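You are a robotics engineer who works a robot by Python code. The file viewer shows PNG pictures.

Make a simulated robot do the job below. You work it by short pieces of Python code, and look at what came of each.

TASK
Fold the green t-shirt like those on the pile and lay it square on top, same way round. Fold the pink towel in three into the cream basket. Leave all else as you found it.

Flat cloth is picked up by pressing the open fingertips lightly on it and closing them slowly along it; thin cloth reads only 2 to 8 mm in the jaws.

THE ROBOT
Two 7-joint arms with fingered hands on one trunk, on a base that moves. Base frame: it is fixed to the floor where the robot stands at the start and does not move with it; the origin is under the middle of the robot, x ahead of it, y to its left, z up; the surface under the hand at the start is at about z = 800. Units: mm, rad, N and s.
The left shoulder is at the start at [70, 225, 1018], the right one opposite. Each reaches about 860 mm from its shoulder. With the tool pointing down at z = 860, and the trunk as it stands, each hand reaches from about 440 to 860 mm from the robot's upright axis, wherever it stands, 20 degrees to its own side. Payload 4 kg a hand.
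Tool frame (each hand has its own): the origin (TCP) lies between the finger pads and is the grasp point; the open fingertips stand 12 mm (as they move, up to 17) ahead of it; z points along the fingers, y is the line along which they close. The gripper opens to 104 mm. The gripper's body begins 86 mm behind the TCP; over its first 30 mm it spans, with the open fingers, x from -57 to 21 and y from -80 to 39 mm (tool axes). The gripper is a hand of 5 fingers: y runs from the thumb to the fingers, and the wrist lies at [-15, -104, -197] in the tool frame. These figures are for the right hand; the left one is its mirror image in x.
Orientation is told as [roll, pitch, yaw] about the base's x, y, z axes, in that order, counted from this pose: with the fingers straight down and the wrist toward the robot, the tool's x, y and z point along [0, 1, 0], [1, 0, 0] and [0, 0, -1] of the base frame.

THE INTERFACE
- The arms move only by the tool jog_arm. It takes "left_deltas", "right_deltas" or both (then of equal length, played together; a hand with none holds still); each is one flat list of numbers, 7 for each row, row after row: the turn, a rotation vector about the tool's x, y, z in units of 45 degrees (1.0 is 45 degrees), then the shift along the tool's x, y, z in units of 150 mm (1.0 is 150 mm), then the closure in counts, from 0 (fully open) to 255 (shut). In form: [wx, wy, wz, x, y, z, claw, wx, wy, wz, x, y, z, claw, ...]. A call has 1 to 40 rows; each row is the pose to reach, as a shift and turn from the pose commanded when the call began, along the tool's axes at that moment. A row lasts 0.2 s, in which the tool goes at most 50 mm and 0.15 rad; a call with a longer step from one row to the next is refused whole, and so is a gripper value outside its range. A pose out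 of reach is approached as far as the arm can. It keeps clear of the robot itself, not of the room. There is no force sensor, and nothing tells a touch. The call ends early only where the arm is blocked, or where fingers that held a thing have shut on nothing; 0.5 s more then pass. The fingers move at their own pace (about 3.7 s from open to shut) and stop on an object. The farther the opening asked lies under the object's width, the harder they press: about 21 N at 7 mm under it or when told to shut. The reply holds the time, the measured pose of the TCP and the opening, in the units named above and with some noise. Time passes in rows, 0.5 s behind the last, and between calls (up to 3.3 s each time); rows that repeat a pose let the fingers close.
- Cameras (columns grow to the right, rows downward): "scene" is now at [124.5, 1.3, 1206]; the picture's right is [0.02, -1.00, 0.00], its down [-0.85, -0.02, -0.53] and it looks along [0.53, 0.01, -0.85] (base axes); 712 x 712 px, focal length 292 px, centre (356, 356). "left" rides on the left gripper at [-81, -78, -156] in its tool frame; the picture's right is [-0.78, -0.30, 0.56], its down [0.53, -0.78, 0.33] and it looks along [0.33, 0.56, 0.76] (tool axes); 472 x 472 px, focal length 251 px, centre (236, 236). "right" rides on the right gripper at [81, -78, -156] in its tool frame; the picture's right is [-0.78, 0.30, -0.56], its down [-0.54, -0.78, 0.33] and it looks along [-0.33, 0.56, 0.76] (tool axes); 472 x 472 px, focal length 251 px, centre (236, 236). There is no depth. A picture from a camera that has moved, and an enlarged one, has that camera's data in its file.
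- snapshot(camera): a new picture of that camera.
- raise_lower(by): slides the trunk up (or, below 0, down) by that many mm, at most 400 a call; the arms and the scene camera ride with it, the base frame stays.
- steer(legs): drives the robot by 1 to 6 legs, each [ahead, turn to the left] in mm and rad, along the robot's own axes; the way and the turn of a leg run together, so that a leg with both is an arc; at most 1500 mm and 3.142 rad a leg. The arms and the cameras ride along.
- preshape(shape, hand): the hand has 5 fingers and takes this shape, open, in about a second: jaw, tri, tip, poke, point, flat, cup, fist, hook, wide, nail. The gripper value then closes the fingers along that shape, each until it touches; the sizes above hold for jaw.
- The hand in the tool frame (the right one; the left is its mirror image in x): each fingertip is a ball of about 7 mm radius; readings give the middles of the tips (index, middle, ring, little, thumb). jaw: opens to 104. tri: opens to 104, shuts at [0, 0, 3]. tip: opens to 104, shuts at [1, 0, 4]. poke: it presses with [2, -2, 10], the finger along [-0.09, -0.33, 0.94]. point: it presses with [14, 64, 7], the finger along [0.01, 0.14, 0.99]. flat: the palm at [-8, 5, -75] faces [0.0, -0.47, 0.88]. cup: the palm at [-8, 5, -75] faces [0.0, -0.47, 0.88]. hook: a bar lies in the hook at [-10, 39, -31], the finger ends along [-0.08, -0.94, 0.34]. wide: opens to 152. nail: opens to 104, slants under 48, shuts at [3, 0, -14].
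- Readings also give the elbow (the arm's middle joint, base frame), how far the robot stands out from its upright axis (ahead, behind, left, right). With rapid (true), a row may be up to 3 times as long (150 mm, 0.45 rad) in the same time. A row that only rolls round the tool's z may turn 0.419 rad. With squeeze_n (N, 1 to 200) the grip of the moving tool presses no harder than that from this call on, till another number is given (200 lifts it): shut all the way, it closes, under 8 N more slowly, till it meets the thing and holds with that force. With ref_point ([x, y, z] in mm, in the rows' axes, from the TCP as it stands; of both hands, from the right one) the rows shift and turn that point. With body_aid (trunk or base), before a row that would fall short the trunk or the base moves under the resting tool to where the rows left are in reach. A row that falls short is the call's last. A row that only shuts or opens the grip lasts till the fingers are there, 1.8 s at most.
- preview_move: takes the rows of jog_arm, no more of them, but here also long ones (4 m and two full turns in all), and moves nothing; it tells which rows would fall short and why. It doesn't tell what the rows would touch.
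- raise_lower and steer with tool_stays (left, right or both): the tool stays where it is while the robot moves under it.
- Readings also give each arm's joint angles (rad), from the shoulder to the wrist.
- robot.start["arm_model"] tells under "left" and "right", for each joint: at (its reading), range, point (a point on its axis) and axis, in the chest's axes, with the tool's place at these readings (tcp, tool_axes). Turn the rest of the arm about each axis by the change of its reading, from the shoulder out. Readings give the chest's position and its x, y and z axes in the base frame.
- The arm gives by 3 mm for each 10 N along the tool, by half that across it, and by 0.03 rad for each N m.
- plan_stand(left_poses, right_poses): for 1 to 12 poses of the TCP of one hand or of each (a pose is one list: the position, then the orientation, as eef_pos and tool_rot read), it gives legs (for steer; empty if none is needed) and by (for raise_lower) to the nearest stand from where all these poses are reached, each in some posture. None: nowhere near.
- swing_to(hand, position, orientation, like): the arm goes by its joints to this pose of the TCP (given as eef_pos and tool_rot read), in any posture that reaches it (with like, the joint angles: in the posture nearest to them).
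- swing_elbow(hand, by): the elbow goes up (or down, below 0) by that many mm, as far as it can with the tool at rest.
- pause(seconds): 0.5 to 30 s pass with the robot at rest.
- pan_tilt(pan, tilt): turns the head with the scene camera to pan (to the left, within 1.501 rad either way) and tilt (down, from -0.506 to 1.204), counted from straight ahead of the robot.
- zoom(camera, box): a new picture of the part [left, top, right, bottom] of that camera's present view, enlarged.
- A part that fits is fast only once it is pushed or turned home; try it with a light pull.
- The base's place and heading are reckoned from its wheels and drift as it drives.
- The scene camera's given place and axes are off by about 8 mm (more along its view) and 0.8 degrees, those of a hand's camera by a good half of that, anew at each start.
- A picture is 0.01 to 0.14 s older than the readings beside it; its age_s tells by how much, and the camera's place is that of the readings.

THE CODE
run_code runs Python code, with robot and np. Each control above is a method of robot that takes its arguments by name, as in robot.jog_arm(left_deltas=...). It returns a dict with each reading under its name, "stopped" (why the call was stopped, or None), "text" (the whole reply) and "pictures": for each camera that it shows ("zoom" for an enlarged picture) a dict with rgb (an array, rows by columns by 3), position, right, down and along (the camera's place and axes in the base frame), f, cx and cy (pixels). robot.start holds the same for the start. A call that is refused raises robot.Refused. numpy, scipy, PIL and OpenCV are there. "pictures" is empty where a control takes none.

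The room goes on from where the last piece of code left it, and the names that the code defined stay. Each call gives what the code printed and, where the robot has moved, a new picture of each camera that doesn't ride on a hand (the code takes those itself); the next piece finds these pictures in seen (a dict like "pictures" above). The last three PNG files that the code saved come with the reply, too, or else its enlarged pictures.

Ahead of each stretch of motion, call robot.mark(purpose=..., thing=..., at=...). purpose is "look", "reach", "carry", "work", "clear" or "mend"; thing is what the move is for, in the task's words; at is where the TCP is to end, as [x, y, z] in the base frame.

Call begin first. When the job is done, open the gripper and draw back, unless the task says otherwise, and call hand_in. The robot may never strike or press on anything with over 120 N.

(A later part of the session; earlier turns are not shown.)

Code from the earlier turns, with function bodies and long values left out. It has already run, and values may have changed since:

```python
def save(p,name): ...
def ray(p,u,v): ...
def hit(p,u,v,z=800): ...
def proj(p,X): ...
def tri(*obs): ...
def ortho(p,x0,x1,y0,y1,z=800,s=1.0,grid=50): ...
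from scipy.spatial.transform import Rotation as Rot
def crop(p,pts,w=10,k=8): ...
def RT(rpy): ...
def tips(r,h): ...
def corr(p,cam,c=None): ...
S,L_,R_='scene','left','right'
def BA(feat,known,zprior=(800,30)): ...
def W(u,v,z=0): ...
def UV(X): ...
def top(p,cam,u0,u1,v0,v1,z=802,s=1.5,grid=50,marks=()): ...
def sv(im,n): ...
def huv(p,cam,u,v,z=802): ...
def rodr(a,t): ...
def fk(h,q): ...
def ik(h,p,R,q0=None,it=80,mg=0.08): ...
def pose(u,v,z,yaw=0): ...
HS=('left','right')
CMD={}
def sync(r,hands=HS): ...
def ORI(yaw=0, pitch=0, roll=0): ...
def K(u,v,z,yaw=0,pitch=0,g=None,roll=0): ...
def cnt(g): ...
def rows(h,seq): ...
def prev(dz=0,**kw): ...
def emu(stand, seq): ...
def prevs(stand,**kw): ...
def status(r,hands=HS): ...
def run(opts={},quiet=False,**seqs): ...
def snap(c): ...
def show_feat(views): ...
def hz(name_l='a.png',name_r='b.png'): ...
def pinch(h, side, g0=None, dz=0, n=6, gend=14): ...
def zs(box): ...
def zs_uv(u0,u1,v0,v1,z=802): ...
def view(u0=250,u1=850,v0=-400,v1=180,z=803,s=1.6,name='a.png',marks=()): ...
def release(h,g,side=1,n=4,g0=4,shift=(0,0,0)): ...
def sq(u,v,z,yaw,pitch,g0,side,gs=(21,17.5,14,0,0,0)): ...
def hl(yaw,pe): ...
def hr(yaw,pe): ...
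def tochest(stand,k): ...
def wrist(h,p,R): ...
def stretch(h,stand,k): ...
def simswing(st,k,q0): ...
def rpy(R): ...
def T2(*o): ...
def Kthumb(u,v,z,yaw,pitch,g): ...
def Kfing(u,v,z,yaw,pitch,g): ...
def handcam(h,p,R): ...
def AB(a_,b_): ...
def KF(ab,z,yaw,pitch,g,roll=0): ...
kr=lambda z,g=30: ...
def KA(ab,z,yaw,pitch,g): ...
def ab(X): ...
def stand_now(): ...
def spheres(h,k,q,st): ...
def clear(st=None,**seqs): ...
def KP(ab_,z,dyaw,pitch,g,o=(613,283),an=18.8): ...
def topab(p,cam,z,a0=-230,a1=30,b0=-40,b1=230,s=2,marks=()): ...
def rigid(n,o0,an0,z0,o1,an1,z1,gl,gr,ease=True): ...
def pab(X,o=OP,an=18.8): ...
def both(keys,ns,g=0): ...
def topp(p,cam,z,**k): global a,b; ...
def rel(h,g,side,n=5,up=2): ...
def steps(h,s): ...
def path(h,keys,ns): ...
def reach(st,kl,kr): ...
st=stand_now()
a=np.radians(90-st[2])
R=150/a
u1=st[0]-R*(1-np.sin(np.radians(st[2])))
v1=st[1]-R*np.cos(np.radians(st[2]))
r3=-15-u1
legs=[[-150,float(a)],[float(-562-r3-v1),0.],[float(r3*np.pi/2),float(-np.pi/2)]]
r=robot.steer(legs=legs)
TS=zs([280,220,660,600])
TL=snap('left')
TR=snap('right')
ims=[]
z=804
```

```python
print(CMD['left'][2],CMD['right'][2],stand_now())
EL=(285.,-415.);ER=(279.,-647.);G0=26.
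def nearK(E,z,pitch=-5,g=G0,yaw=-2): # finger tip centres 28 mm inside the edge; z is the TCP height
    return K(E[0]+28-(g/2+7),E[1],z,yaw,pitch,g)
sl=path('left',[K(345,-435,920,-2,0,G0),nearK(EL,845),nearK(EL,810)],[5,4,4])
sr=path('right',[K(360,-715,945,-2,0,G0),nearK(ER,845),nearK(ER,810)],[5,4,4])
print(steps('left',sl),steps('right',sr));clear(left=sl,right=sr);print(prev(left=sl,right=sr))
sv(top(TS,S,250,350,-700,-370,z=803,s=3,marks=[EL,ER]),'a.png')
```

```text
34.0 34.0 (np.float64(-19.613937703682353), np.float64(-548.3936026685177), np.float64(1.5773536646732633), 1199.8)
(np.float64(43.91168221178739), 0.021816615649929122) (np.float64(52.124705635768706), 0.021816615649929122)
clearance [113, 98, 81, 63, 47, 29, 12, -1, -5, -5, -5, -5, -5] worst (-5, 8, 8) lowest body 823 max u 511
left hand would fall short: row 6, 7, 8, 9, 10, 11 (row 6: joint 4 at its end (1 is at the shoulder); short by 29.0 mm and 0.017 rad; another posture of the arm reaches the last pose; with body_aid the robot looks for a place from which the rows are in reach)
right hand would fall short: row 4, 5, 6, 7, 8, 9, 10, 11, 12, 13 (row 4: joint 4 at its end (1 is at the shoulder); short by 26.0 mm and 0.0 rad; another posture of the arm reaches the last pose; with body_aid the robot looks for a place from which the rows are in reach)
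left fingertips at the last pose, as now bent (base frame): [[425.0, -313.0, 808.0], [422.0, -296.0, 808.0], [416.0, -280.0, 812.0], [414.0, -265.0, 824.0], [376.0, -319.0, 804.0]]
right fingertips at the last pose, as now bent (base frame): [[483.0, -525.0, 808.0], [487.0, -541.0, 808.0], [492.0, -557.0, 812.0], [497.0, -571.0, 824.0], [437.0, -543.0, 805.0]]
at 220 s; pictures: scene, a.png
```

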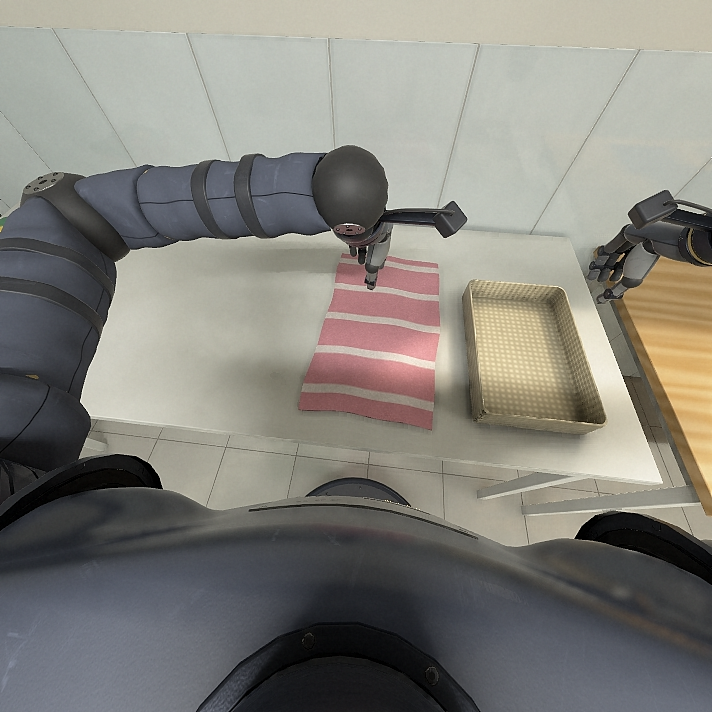

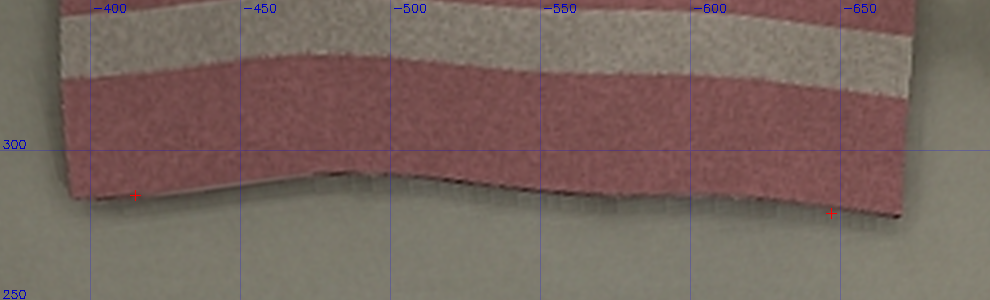

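```python
def edgeK(E,z,yaw,pitch,g,ins,side):
    # E point on the edge; inner tip centre ins mm inside along the hand's closing line. side +1: fingers are inside, -1: thumb inside
    d=side*(ins-(g/2+7.3))
    return K(E[0]+d*np.cos(np.radians(yaw)),E[1]+d*np.sin(np.radians(yaw)),z,yaw,pitch,g)
EL=(284.,-411.);ER=(279.,-651.);YL,YR=-14,10
def approach1():
    sl=path('left',[K(362,-440,925,-10,0,G0),K(306,-416,850,YL,-4,G0),edgeK(EL,810,YL,-5,G0,29,1)],[5,4,5])
    sr=path('right',[K(372,-730,945,6,0,G0),K(303,-652,850,YR,-4,G0),edgeK(ER,810,YR,-5,G0,29,1)],[5,4,5])
    return sl,sr
s0=stand_now();st=(s0[0]-50,s0[1]-1.4,s0[2],s0[3])
sv_={h:list(CMD[h]) for h in HS}
for h in HS: CMD[h]=[CMD[h][0]+W(-50,-1.4,0),CMD[h][1],CMD[h][2]]
sl,sr=approach1();print(steps('left',sl),steps('right',sr));clear(st,left=sl,right=sr)
for h in HS: CMD[h]=sv_[h]
print(prevs(st,left=sl,right=sr));print([int(stretch('left',st,k)) for k in sl],[int(stretch('right',st,k)) for k in sr])
```

```text
(np.float64(33.40433864625763), 0.024680176196897618) (np.float64(43.39912845685251), 0.03804174148946725)
clearance [120, 112, 102, 91, 80, 67, 53, 44, 43, 43, 43, 44, 44, 44] worst (43, 8, 8) lowest body 823 max u 471
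every row is in reach
[353, 335, 318, 302, 291, 279, 268, 262, 262, 265, 269, 273, 276, 278] [320, 304, 289, 278, 270, 260, 254, 254, 258, 262, 266, 270, 273, 275]
at 220 s; pictures: scene
```

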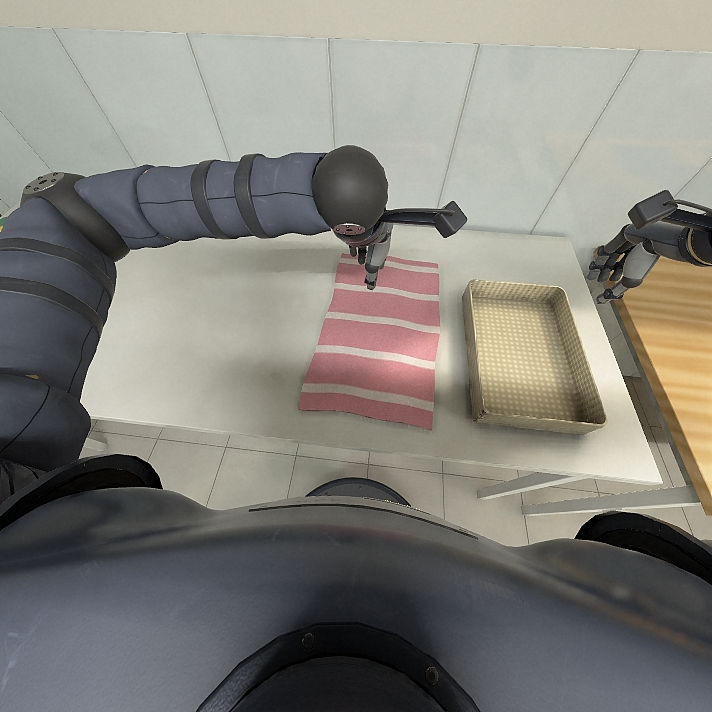

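```python
robot.mark(purpose='reach',thing='pink towel, near end',at=[float(x) for x in W(292,-531,810)])
r=robot.steer(legs=[[-50.,0.]]);sync(r);print(r['stopped'],stand_now())
p=zs_uv(250,400,-700,-370,803)
sv(top(p,S,250,400,-700,-370,z=803,s=3,marks=[EL,ER]),'a.png')
```

```text
None (np.float64(-70.90553198789269), np.float64(-548.1438912671689), np.float64(2.0357199007779223), 1199.8)
at 222 s; pictures: scene, a.png
```

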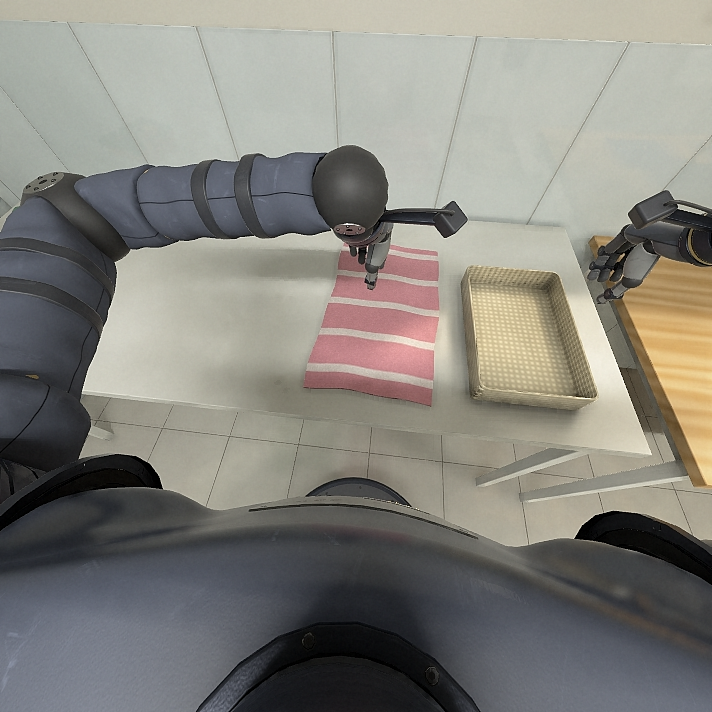

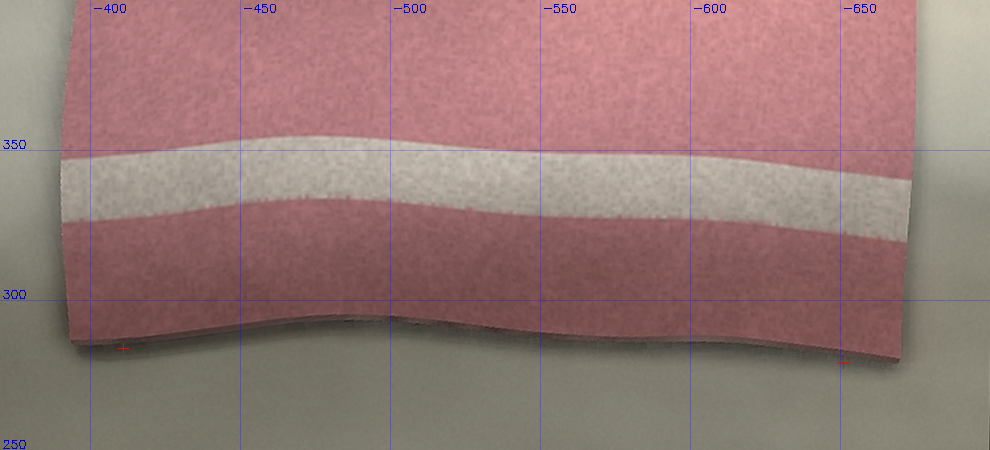

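```python
EL=(286.,-412.);ER=(282.,-650.)
sl,sr=approach1();print(steps('left',sl),steps('right',sr));clear(left=sl,right=sr)
robot.mark(purpose='reach',thing='pink towel, near end',at=[float(x) for x in sr[-1][0]])
r=run(left=sl,right=sr)
hz()
```

```text
(np.float64(33.37142413387347), 0.024680176196897618) (np.float64(43.36468833296634), 0.03804174148946725)
clearance [120, 112, 102, 91, 80, 67, 53, 44, 43, 43, 43, 42, 42, 42] worst (42, 8, 8) lowest body 823 max u 472
left uvz [ 292.9 -414.3  814. ] err [-1.6 -0.2  4. ] rot err deg [ 0.1 -0.3 -0.1] gap 26.9
   tips [ 311.5 -425.4  812.3] [ 314.8 -408.6  811.6] [ 320.2 -392.   816.1] [ 274.1 -410.3  808.7] q [0.94, 0.91, -1.78, 2.38, 0.03, -1.26, 1.49]
right uvz [ 289.1 -647.8  814.2] err [-1.4  0.7  4.2] rot err deg [0.1 0.2 0.2] gap 26.0
   tips [ 307.6 -637.3  812.1] [ 310.4 -655.5  811.2] [ 314.2 -670.9  815.4] [ 270.4 -652.5  809.6] q [1.06, 0.77, -1.95, 2.38, 0.04, -1.46, 1.73]
at 225 s; pictures: scene, a.png, b.png
```

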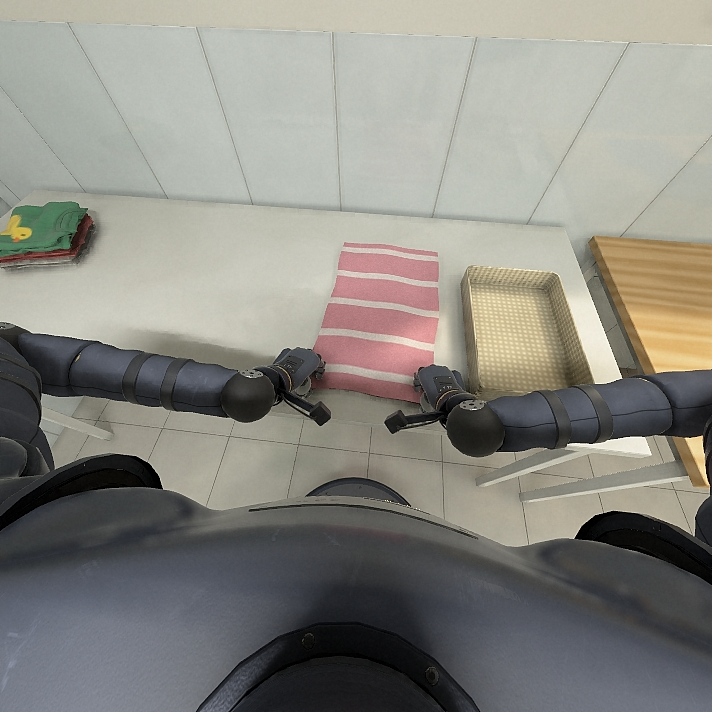

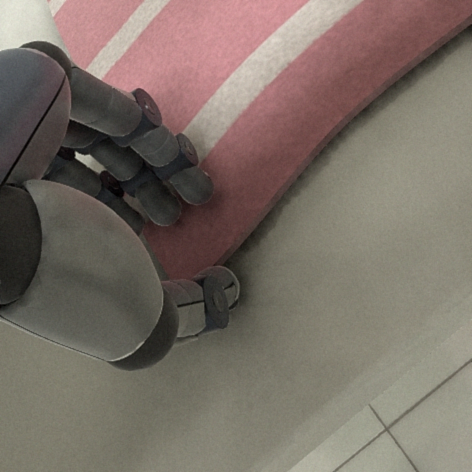

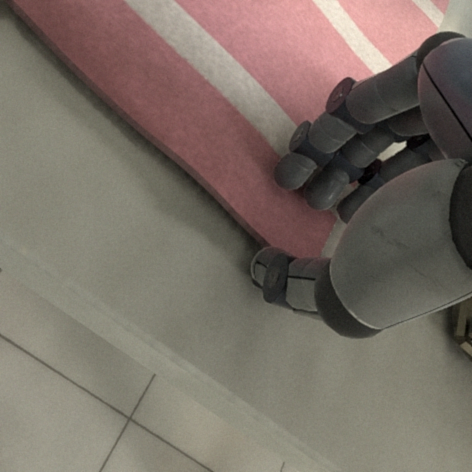

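```python
a=UV(CMD['left'][0]);b=UV(CMD['right'][0])
gs=(22.5,19,15.5,12.5,0,0,0)
sl=sq(a[0],a[1],811,YL,-5,G0,1,gs)[1:];sr=sq(b[0],b[1],811,YR,-5,G0,1,gs)[1:]
robot.mark(purpose='reach',thing='pink towel, near end',at=[float(x) for x in sr[-1][0]])
r=run(left=sl,right=sr)
hz()
```

```text
left uvz [ 303.7 -417.1  813.1] err [-1.  -0.4  2.1] rot err deg [ 0.1 -0.4  0. ] gap 8.3
   tips [ 313.6 -426.1  809.9] [ 314.6 -410.7  812.1] [ 318.7 -392.   814.1] [ 302.4 -418.9  814.2] q [0.95, 0.9, -1.77, 2.35, 0.05, -1.25, 1.48]
right uvz [ 299.5 -645.7  813. ] err [-1.4  1.   2. ] rot err deg [0.  0.2 0.2] gap 8.5
   tips [ 309.1 -636.6  810.8] [ 311.4 -654.1  811.2] [ 312.7 -671.1  813.6] [ 302.9 -643.7  816.2] q [1.07, 0.77, -1.93, 2.36, 0.06, -1.44, 1.72]
at 227 s; pictures: scene, a.png, b.png
```

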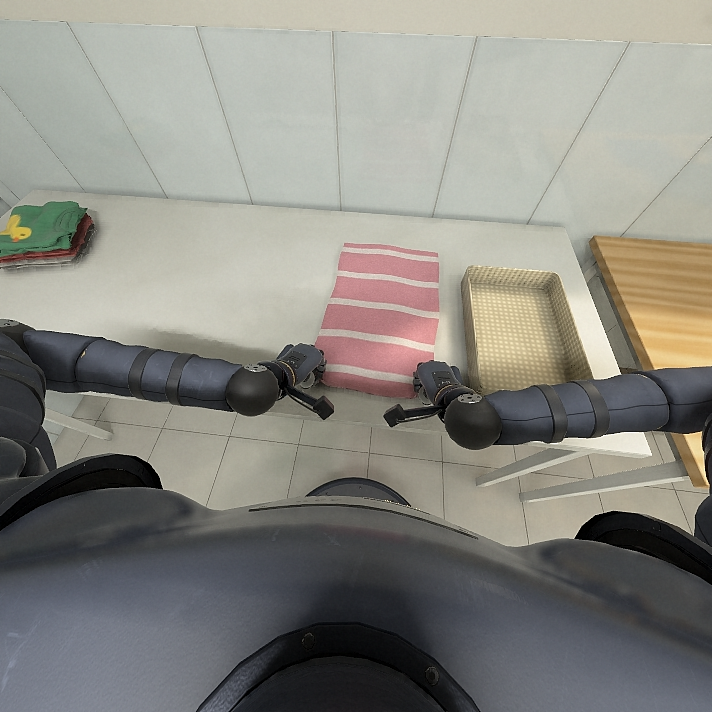

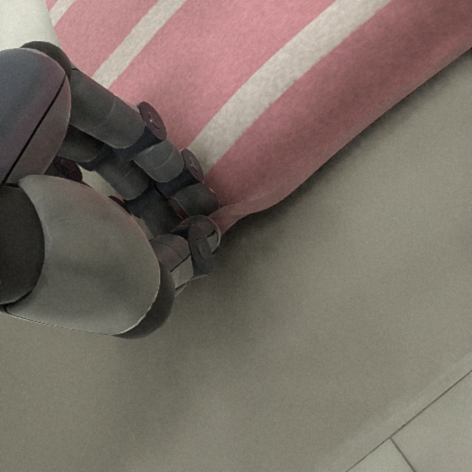

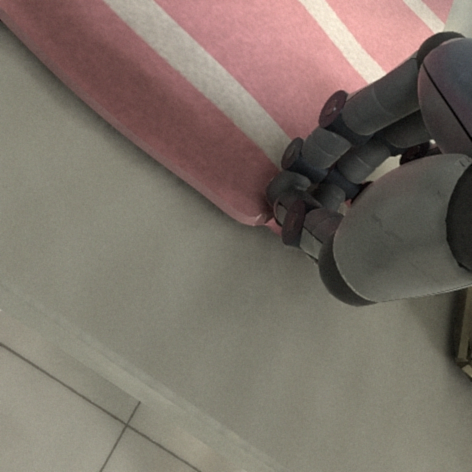

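```python
p=view(250,800,-740,-350,z=804,s=1.6,name='a.png')
pl=robot.zoom(camera='left',box=[190,220,310,340])['pictures']['zoom'];pr=robot.zoom(camera='right',box=[162,220,282,340])['pictures']['zoom']
sv(np.hstack([pl['rgb'],pr['rgb']]).astype(np.uint8),'b.png')
```

```text
at 227 s; pictures: a.png, b.png
```

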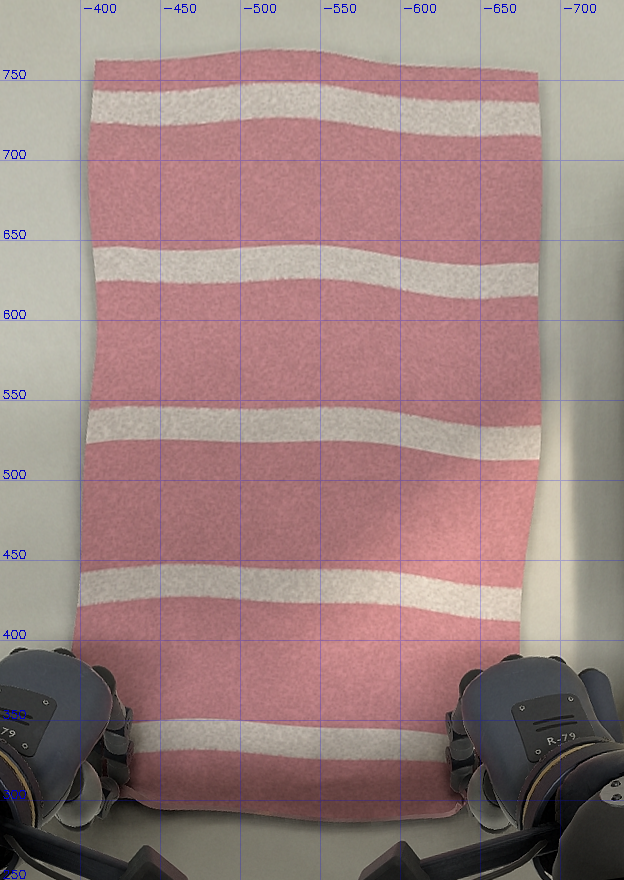

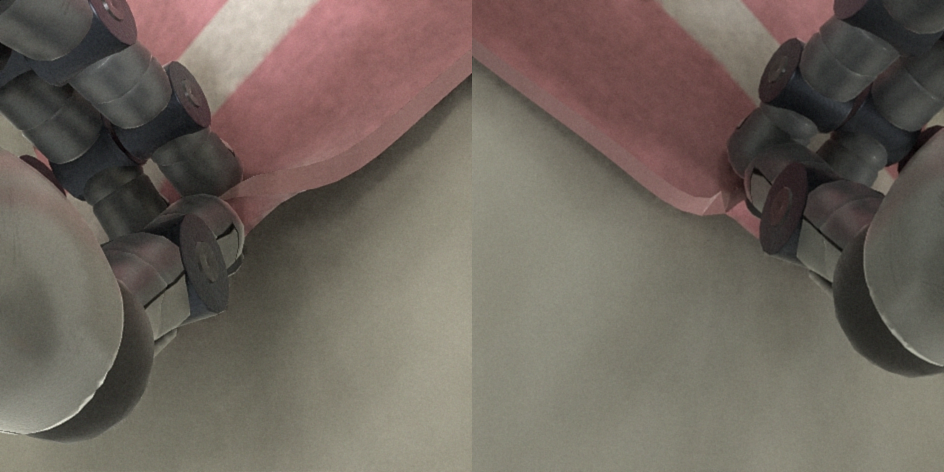

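```python
VAX=W(0,1,0)
def RV(R0,th): return Rot.from_rotvec(np.radians(th)*VAX).as_matrix()@R0
R0={h:CMD[h][1].copy() for h in HS};P0_={h:UV(CMD[h][0]) for h in HS}
def foldkeys(h,end,prof):
    a=P0_[h];return [[W(a[0]+(end[0]-a[0])*f,a[1]+(end[1]-a[1])*f,z),RV(R0[h],th),0.] for f,z,th in prof]
prof=[(.05,853,6),(.23,912,17),(.5,937,28),(.775,913,37),(.94,864,41),(1,823,42)];ns=[3,3,3,3,3,3]
sl=path('left',foldkeys('left',(570,-432),prof),ns);sr=path('right',foldkeys('right',(561,-664),prof),ns)
print(steps('left',sl),steps('right',sr));clear(left=sl,right=sr)
robot.mark(purpose='work',thing='pink towel, fold near third',at=[float(x) for x in sr[-1][0]])
r=run(left=sl,right=sr)
p=view(250,800,-740,-350,z=808,s=1.6,name='a.png')
sv(np.hstack([snap('left')['rgb'],snap('right')['rgb']]).astype(np.uint8),'b.png')
```

```text
(np.float64(28.087244244676498), 0.06399540590645883) (np.float64(27.883570918586305), 0.06399540590645891)
clearance [38, 38, 38, 38, 38, 38, 39, 39, 39, 39, 39, 40, 40, 40, 40, 40, 40, 40] worst (38, 8, 8) lowest body 836 max u 671
left uvz [ 568.6 -432.2  823.5] err [-1.4 -0.2  0.5] rot err deg [-0.4 -0.1  0.1] gap 1.2
   tips [ 572.7 -442.4  815.6] [ 572.9 -423.   816.4] [ 575.3 -405.6  817.9] [ 572.8 -434.9  823. ] q [1.3, -0.0, -1.44, 0.26, 1.55, -1.32, 0.02]
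right uvz [ 559.8 -663.4  823.9] err [-1.2  0.6  0.9] rot err deg [ 0.3 -0.4  0.1] gap 3.2
   tips [ 564.1 -656.1  815.9] [ 565.7 -672.7  815.3] [ 566.6 -689.7  818. ] [ 564.  -662.   823.1] q [1.3, 0.25, -1.54, 0.7, 1.54, -1.29, 0.33]
at 231 s; pictures: scene, a.png, b.png
```

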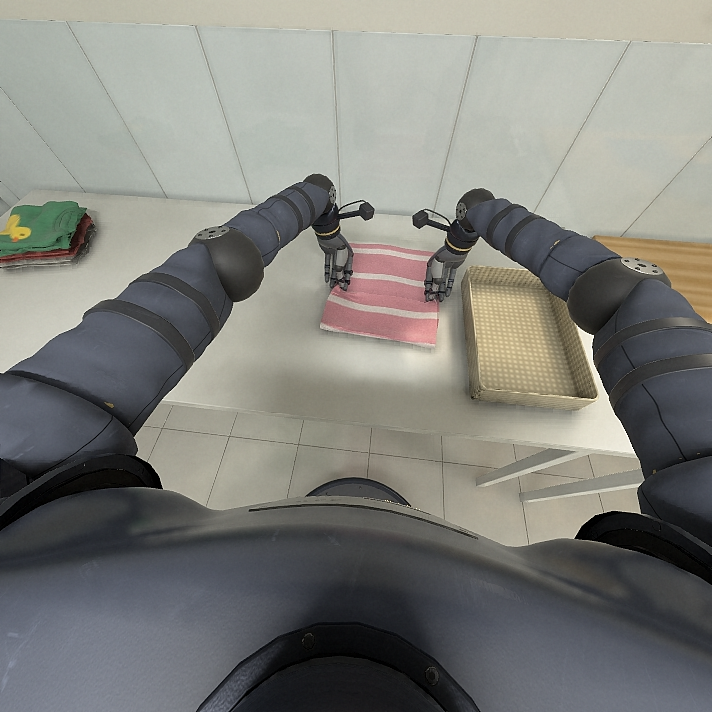

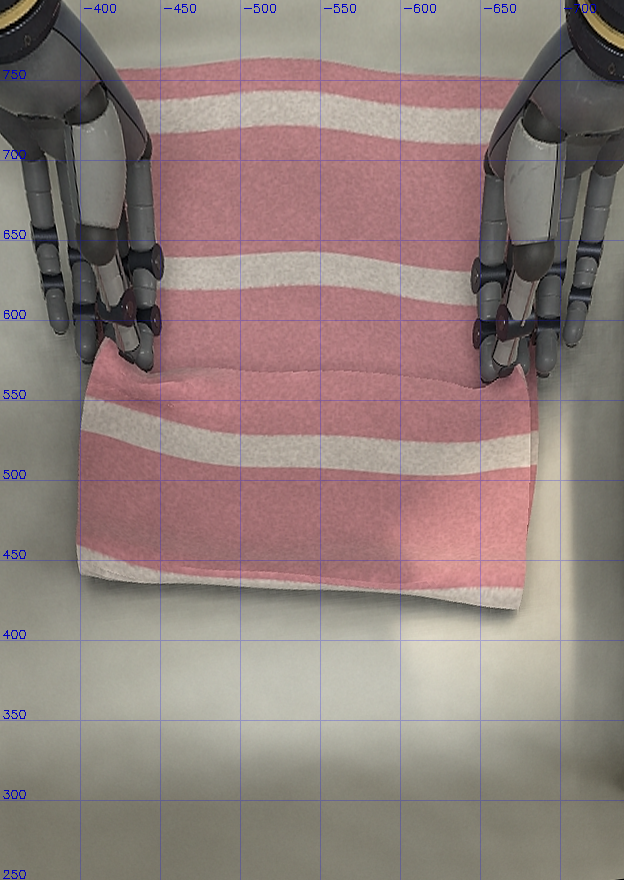

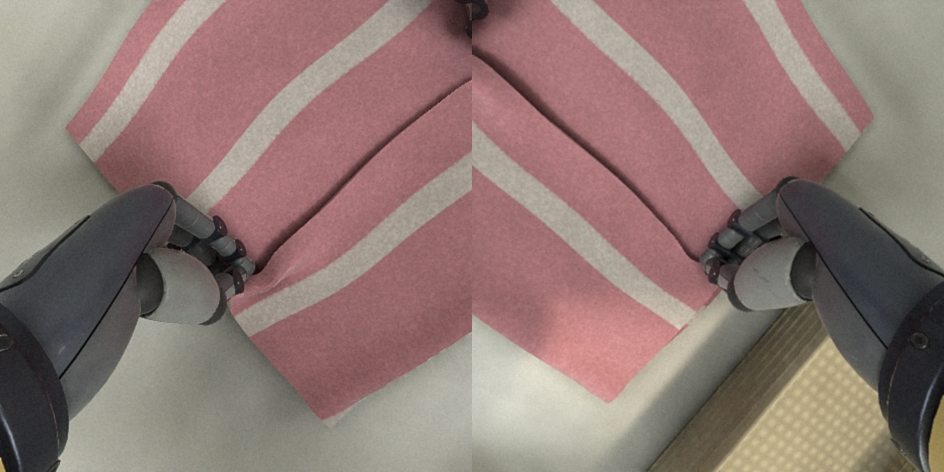

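```python
def KK(h,u,v,z,th,g): return [W(u,v,z),RV(R0[h],th),g]
sl=path('left',[KK('left',590,-434,821,33,0.)],[3]);sr=path('right',[KK('right',582,-666,821,33,0.)],[3])
keep={h:list(CMD[h]) for h in HS}
CMD['left']=sl[-1];CMD['right']=sr[-1]
sl2=path('left',[KK('left',586,-433,826,31,22.),KK('left',612,-433,832,22,24.),KK('left',640,-433,868,9,26.)],[4,3,3])
sr2=path('right',[KK('right',578,-666,826,31,22.),KK('right',604,-666,832,22,24.),KK('right',632,-666,868,9,26.)],[4,3,3])
for k in sl2[:4]+sr2[:4]: k[2]=22.
for h in HS: CMD[h]=keep[h]
print(steps('left',sl+sl2),steps('right',sr+sr2));clear(left=sl+sl2,right=sr+sr2);print(prev(left=sl+sl2,right=sr+sr2))
st=stand_now();print([int(stretch('left',st,k)) for k in [CMD['left']]+sl+sl2])
```

```text
(np.float64(19.14996247471858), 0.07563093425308766) (np.float64(19.14996247471857), 0.07563093425308767)
clearance [40, 40, 40, 40, 41, 41, 41, 41, 41, 41, 41, 41, 41] worst (40, 8, 8) lowest body 841 max u 701
every row is in reach
left fingertips at the last pose, as now bent (base frame): [[746.0, -238.0, 864.0], [741.0, -220.0, 865.0], [737.0, -203.0, 867.0], [739.0, -188.0, 879.0], [741.0, -232.0, 870.0]]
right fingertips at the last pose, as now bent (base frame): [[802.0, -448.0, 864.0], [808.0, -463.0, 865.0], [812.0, -479.0, 868.0], [821.0, -492.0, 879.0], [799.0, -454.0, 871.0]]
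[643, 638, 635, 630, 627, 623, 620, 617, 610, 609, 608, 601, 594, 584]
at 231 s; pictures: scene
```

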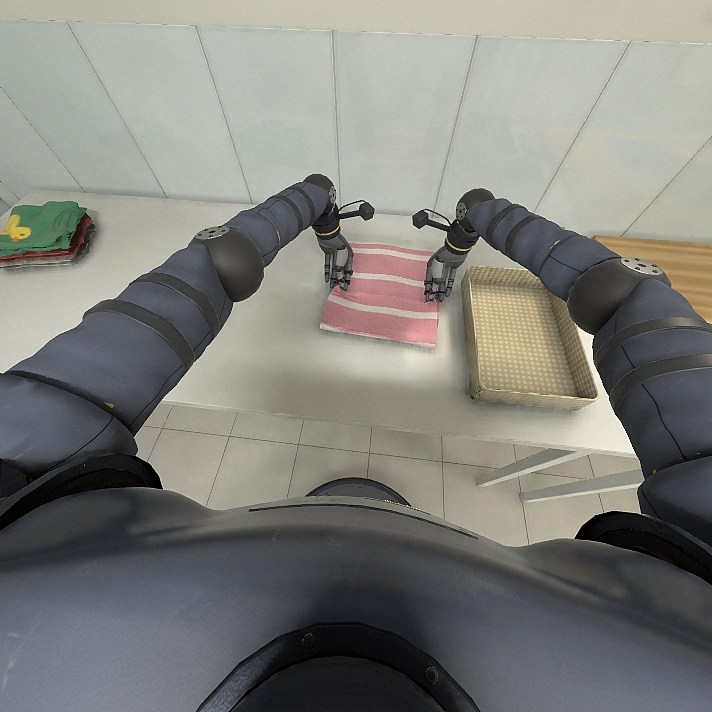

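```python
sl=path('left',[KK('left',590,-434,823,33,0.)],[3]);sr=path('right',[KK('right',582,-666,823,33,0.)],[3])
robot.mark(purpose='work',thing='pink towel, fold near third',at=[float(x) for x in sr[-1][0]])
r=run(left=sl,right=sr)
sl2=path('left',[KK('left',586,-433,827,31,22.),KK('left',612,-433,833,22,24.),KK('left',640,-433,868,9,26.)],[4,3,3])
sr2=path('right',[KK('right',578,-666,827,31,22.),KK('right',604,-666,833,22,24.),KK('right',632,-666,868,9,26.)],[4,3,3])
for k in sl2[:4]+sr2[:4]: k[2]=22.
robot.mark(purpose='clear',thing='pink towel, near third',at=[float(x) for x in sr2[-1][0]])
r=run(left=sl2,right=sr2)
p=view(350,800,-740,-350,z=810,s=1.8,name='a.png')
sv(np.hstack([snap('left')['rgb'],snap('right')['rgb']]).astype(np.uint8),'b.png')
```

```text
left uvz [ 588.5 -434.   823.3] err [-1.5 -0.   0.3] rot err deg [-0.2 -0.1 -0. ] gap 1.2
   tips [ 593.8 -444.2  816.1] [ 593.9 -424.8  817. ] [ 596.  -407.4  818.9] [ 592.7 -436.7  823.5] q [1.29, 0.14, -1.47, 0.57, 1.47, -1.17, 0.18]
right uvz [ 581.5 -666.3  824.1] err [-0.5 -0.3  1.1] rot err deg [ 0.1 -0.2  0.1] gap 3.0
   tips [ 586.7 -659.5  815.9] [ 588.5 -674.3  816.6] [ 589.1 -692.5  819.4] [ 585.8 -664.8  824. ] q [1.32, 0.31, -1.6, 0.82, 1.49, -1.14, 0.41]
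left uvz [ 638.9 -433.3  868.8] err [-1.1 -0.3  0.8] rot err deg [-0.2 -0.1 -0.1] gap 23.7
   tips [ 656.4 -443.7  863.7] [ 660.6 -427.   863.3] [ 666.4 -411.1  866.4] [ 618.7 -428.1  867.2] q [1.34, 0.34, -1.57, 1.0, 1.18, -0.85, 0.52]
right uvz [ 631.  -665.6  869.4] err [-1.   0.4  1.4] rot err deg [ 0.1 -0.1 -0.2] gap 24.8
   tips [ 650.2 -657.1  864.5] [ 652.2 -673.   863.7] [ 656.1 -688.7  867.5] [ 609.2 -669.   867.7] q [1.4, 0.46, -1.68, 1.16, 1.12, -0.86, 0.76]
at 235 s; pictures: scene, a.png, b.png
```

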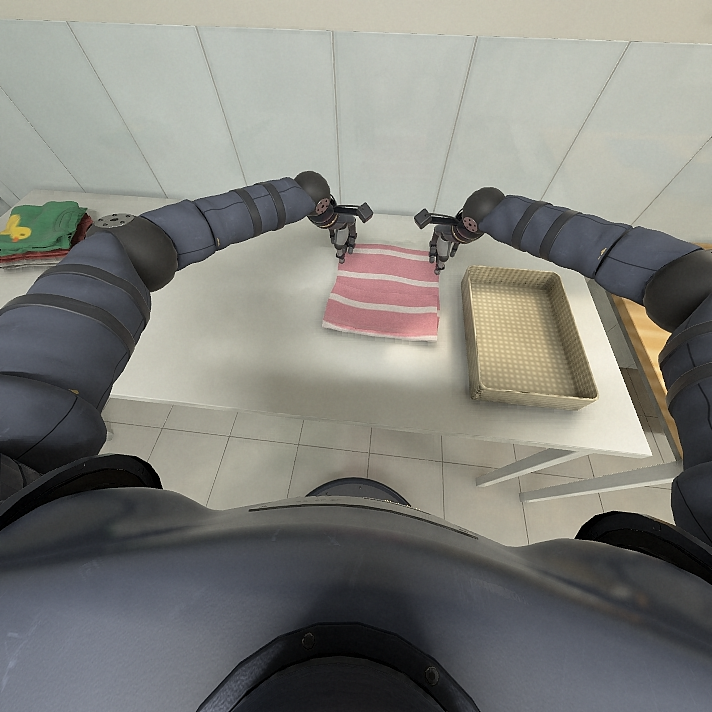

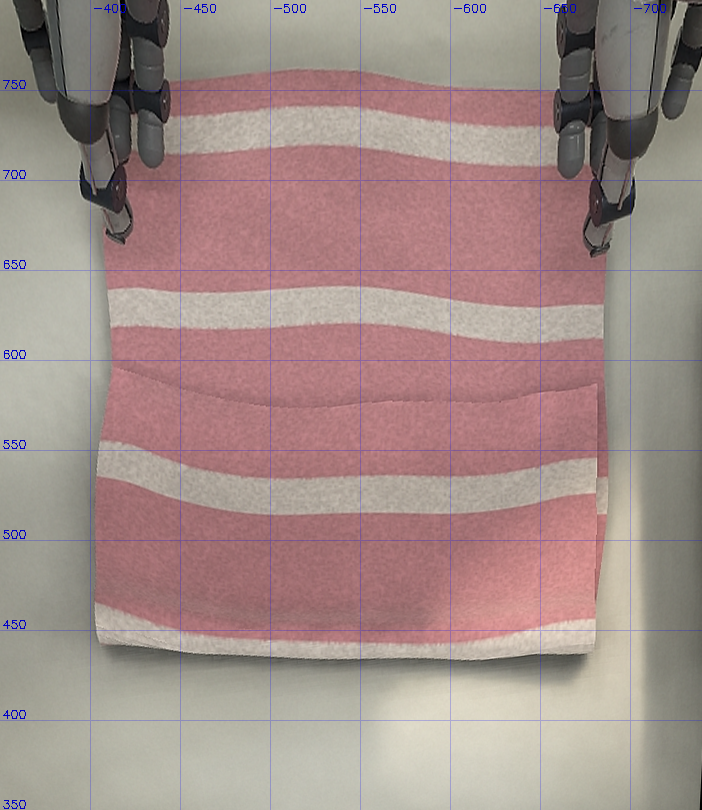

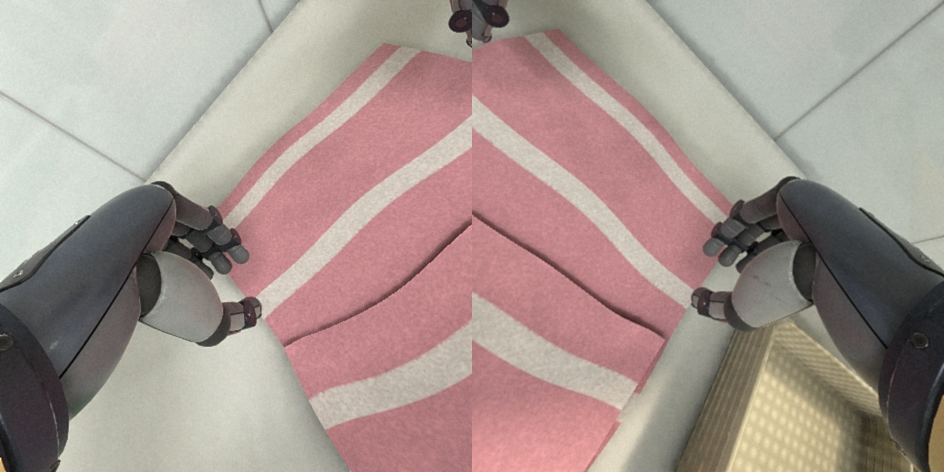

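```python
PA=zs_uv(400,800,-740,-350,810)
robot.mark(purpose='reach',thing='pink towel, far end',at=[float(x) for x in W(750,-547,812)])
r=robot.steer(legs=[[84.,0.]]);sync(r);print(r['stopped'],stand_now());status(r)
PB=view(400,800,-740,-350,z=805,s=1.8,name='a.png')
HL=snap('left');HR=snap('right')
sv(np.hstack([top(HL,L_,660,800,-560,-380,z=805,s=2.6),top(HR,R_,660,800,-720,-540,z=805,s=2.6)]),'b.png')
```

```text
None (np.float64(11.352630188559715), np.float64(-545.051197400576), np.float64(1.4054663261340161), 1199.4)
left uvz [ 725.  -431.   864.2] err [0. 0. 0.] rot err deg [0. 0. 0.] gap 23.9
   tips [ 742.5 -441.5  858.9] [ 746.7 -424.7  858.5] [ 752.4 -408.9  861.5] [ 704.7 -425.8  862.8] q [1.34, 0.34, -1.57, 1.0, 1.19, -0.86, 0.52]
right uvz [ 717.2 -663.2  864.8] err [0. 0. 0.] rot err deg [0. 0. 0.] gap 24.8
   tips [ 736.3 -654.6  859.8] [ 738.3 -670.5  858.9] [ 742.3 -686.2  862.7] [ 695.4 -666.6  863.2] q [1.4, 0.46, -1.67, 1.15, 1.13, -0.86, 0.75]
at 236 s; pictures: scene, a.png, b.png
```

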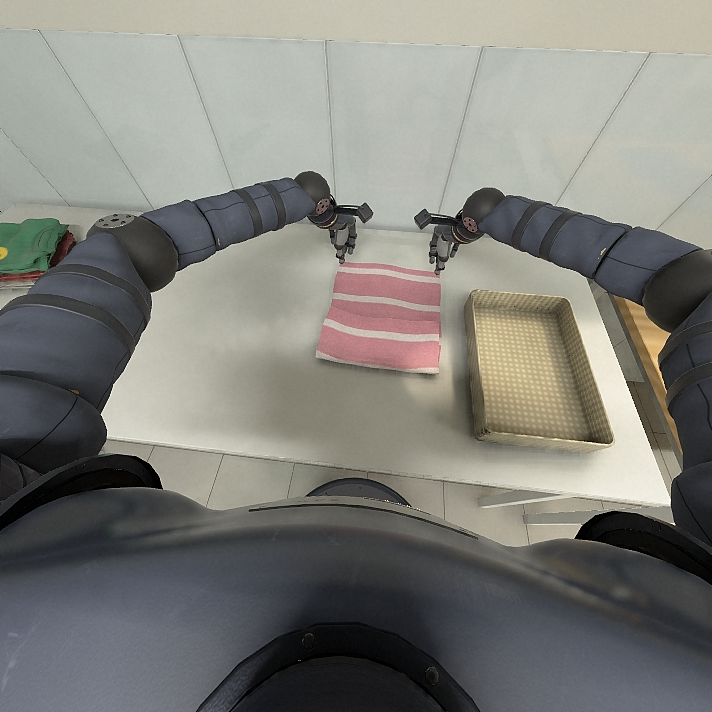

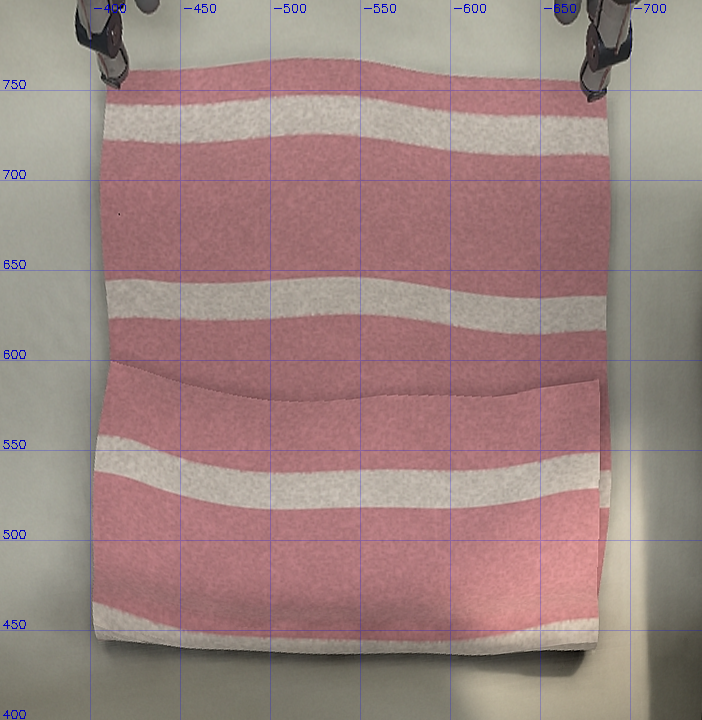

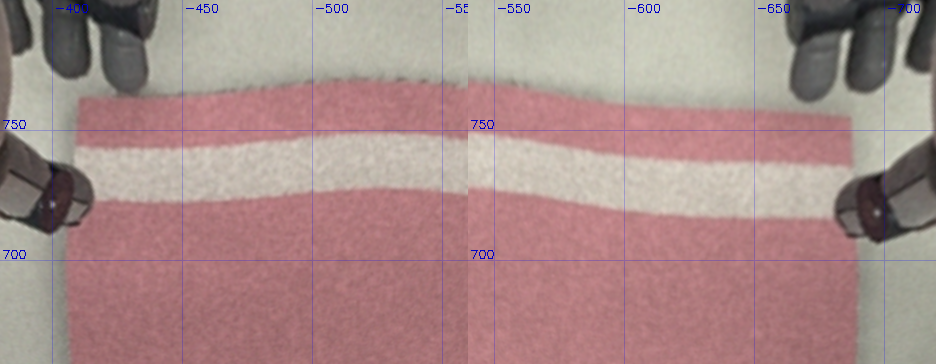

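```python
FL=(762.,-434.);FR=(756.,-663.);YL,YR=-13,11
kl=edgeK(FL,810,YL,2.5,G0,29,-1);kr=edgeK(FR,810,YR,2.5,G0,29,-1)
def above(k,dz,du=0): return [k[0]+W(du,0,dz),k[1],k[2]]
sl=path('left',[above(kl,24,-2),kl],[3,3]);sr=path('right',[above(kr,24,-2),kr],[3,3])
st=stand_now();print(stretch('left',st,kl),stretch('right',st,kr));clear(left=sl,right=sr)
robot.mark(purpose='reach',thing='pink towel, far end',at=[float(x) for x in kr[0]])
r=run(left=sl,right=sr)
hz()
```

```text
622.4021959706274 604.2880707292352
clearance [38, 35, 31, 31, 31, 31] worst (31, 8, 8) lowest body 827 max u 814
left uvz [ 750.3 -432.4  813.8] err [-3.2 -0.4  3.8] rot err deg [ 0.  -0.3  0.1] gap 27.4
   tips [ 768.1 -442.4  809. ] [ 772.  -425.5  809.3] [ 777.3 -409.7  813.1] [ 729.1 -427.2  812.9] q [1.26, 0.17, -1.55, 0.67, 1.18, -0.73, 0.39]
right uvz [ 743.2 -665.   814.1] err [-4.2 -0.4  4.1] rot err deg [ 0.  -0.1 -0. ] gap 28.8
   tips [ 762.3 -656.2  809.5] [ 764.7 -672.1  809.2] [ 768.9 -687.6  813.4] [ 722.8 -669.8  813.2] q [1.29, 0.33, -1.66, 0.87, 1.14, -0.73, 0.6]
at 239 s; pictures: scene, a.png, b.png
```

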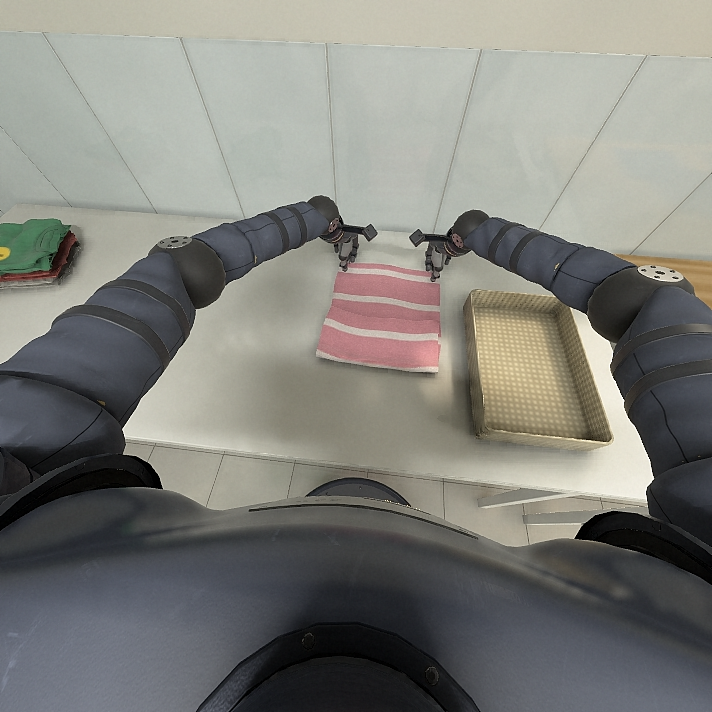

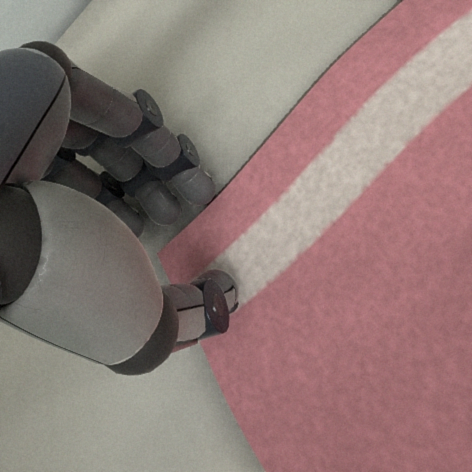

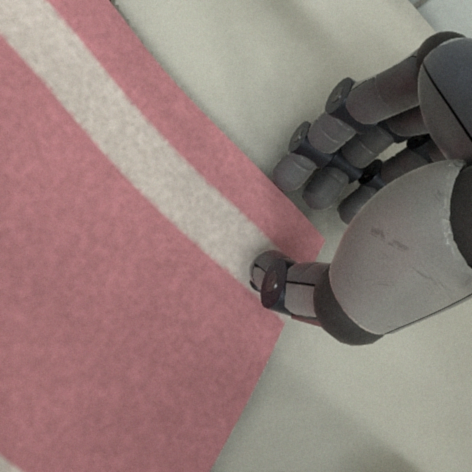

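```python
a=UV(CMD['left'][0]);b=UV(CMD['right'][0])
sl=sq(a[0],a[1],811,YL,2.5,G0,-1,gs)[1:];sr=sq(b[0],b[1],811,YR,2.5,G0,-1,gs)[1:]
robot.mark(purpose='reach',thing='pink towel, far end',at=[float(x) for x in sr[-1][0]])
r=run(left=sl,right=sr)
pl=robot.zoom(camera='left',box=[170,200,330,360])['pictures']['zoom'];pr=robot.zoom(camera='right',box=[142,200,302,360])['pictures']['zoom']
sv(np.hstack([pl['rgb'],pr['rgb']]).astype(np.uint8),'b.png')
p=view(400,800,-740,-350,z=807,s=1.8,name='a.png')
```

```text
left uvz [ 740.  -429.9  814.7] err [-3.3 -0.2  3.7] rot err deg [ 0.1 -0.4  0.1] gap 5.3
   tips [ 748.  -438.4  810.8] [ 749.1 -420.7  812.1] [ 750.  -403.3  815.1] [ 734.1 -431.1  814.1] q [1.26, 0.23, -1.57, 0.78, 1.13, -0.74, 0.47]
right uvz [ 733.1 -666.1  815.7] err [-4.   0.6  4.7] rot err deg [ 0.1 -0.2 -0. ] gap 5.3
   tips [ 743.4 -658.2  812.1] [ 742.8 -674.8  813.4] [ 742.7 -692.3  815.6] [ 728.3 -665.2  816.4] q [1.3, 0.37, -1.67, 0.96, 1.09, -0.74, 0.66]
at 241 s; pictures: scene, b.png, a.png
```

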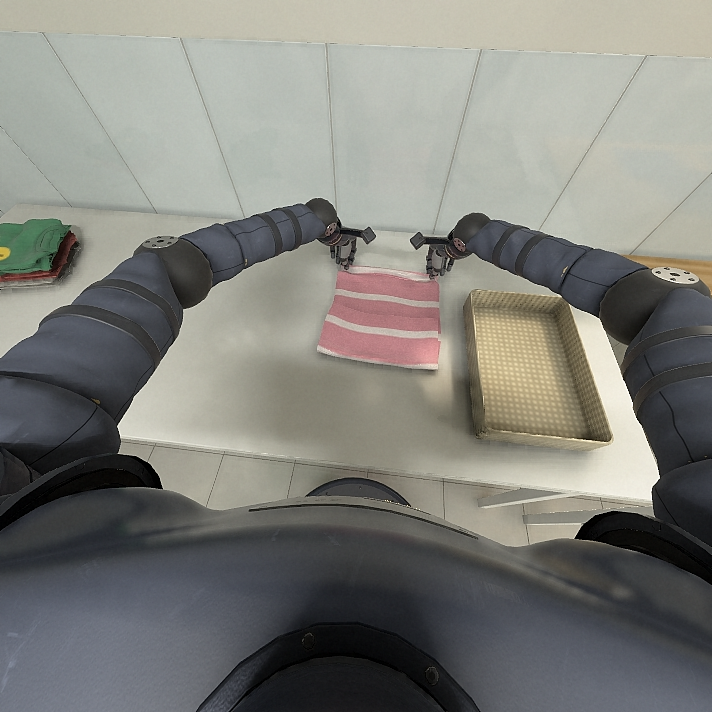

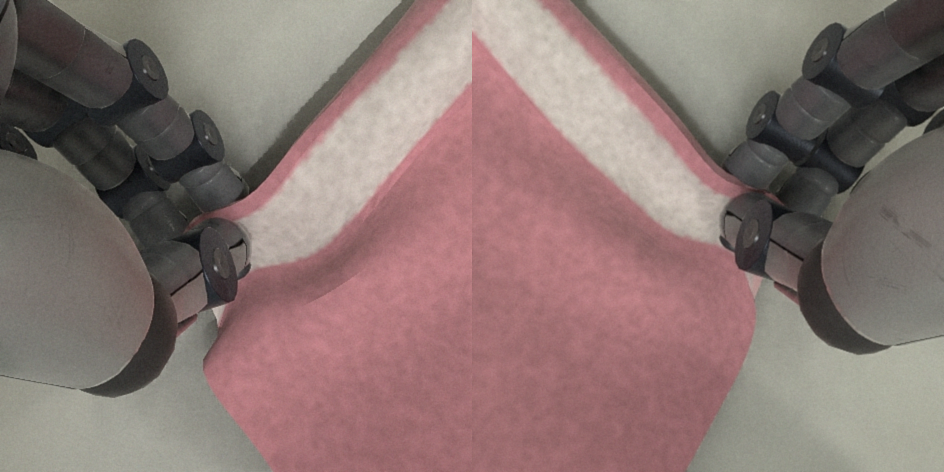

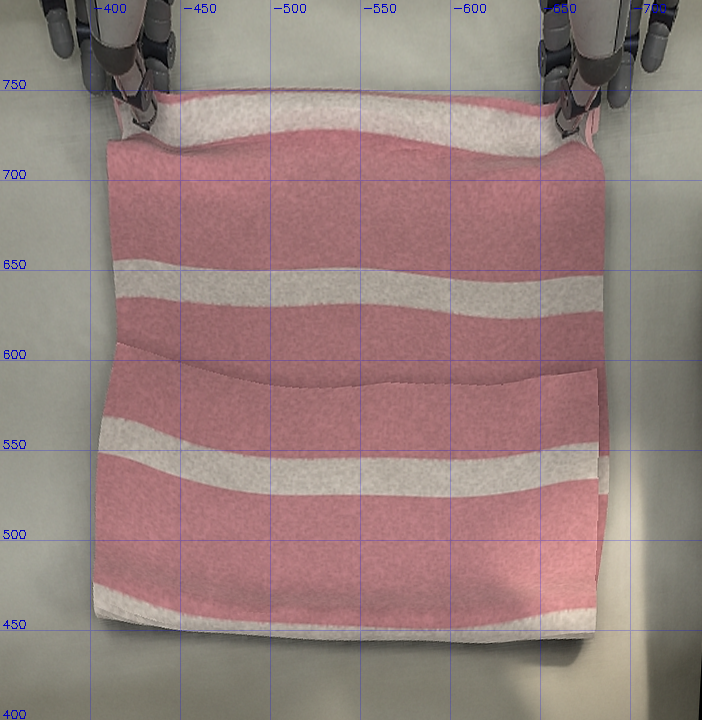

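```python
R0={h:CMD[h][1].copy() for h in HS};P0_={h:UV(CMD[h][0]) for h in HS}
prof=[(.05,855,-7),(.23,914,-18),(.5,940,-29),(.775,919,-38),(.94,873,-42),(1,836,-43)];ns=[3,3,3,3,3,3]
sl=path('left',foldkeys('left',(472,-425),prof),ns);sr=path('right',foldkeys('right',(462,-660),prof),ns)
print(steps('left',sl),steps('right',sr));clear(left=sl,right=sr);print(prev(left=sl,right=sr))
robot.mark(purpose='work',thing='pink towel, fold far third',at=[float(x) for x in sr[-1][0]])
r=run(left=sl,right=sr)
p=view(350,700,-740,-350,z=815,s=1.8,name='a.png')
hz('b.png','c.png')
```

```text
(np.float64(28.174399573502193), 0.06399540590645883) (np.float64(28.333177157768446), 0.06399540590645887)
clearance [36, 36, 36, 36, 36, 35, 35, 35, 35, 35, 35, 35, 34, 34, 34, 34, 34, 34] worst (34, 8, 8) lowest body 833 max u 790
every row is in reach
left fingertips at the last pose, as now bent (base frame): [[581.0, -278.0, 840.0], [576.0, -262.0, 841.0], [570.0, -245.0, 845.0], [562.0, -233.0, 857.0], [568.0, -274.0, 834.0]]
right fingertips at the last pose, as now bent (base frame): [[636.0, -490.0, 842.0], [640.0, -508.0, 842.0], [643.0, -523.0, 845.0], [643.0, -539.0, 857.0], [625.0, -501.0, 836.0]]
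left uvz [ 468.3 -425.1  838.4] err [-3.7 -0.1  2.4] rot err deg [-0.1 -0.2 -0.1] gap 0.0
   tips [ 479.8 -428.4  840.6] [ 474.3 -414.7  840.4] [ 472.1 -397.8  841.8] [ 466.4 -426.3  833.7] q [0.82, 0.78, -1.83, 2.14, -0.74, -1.36, 1.67]
right uvz [ 457.8 -660.   838.3] err [-4.2  0.   2.3] rot err deg [ 0.1 -0.3 -0.1] gap 0.0
   tips [ 466.5 -646.6  839. ] [ 465.2 -670.   838.6] [ 461.8 -685.5  842.2] [ 456.7 -655.3  837.1] q [0.88, 0.78, -1.95, 2.18, -0.74, -1.52, 1.75]
at 246 s; pictures: scene, a.png, b.png, c.png
```

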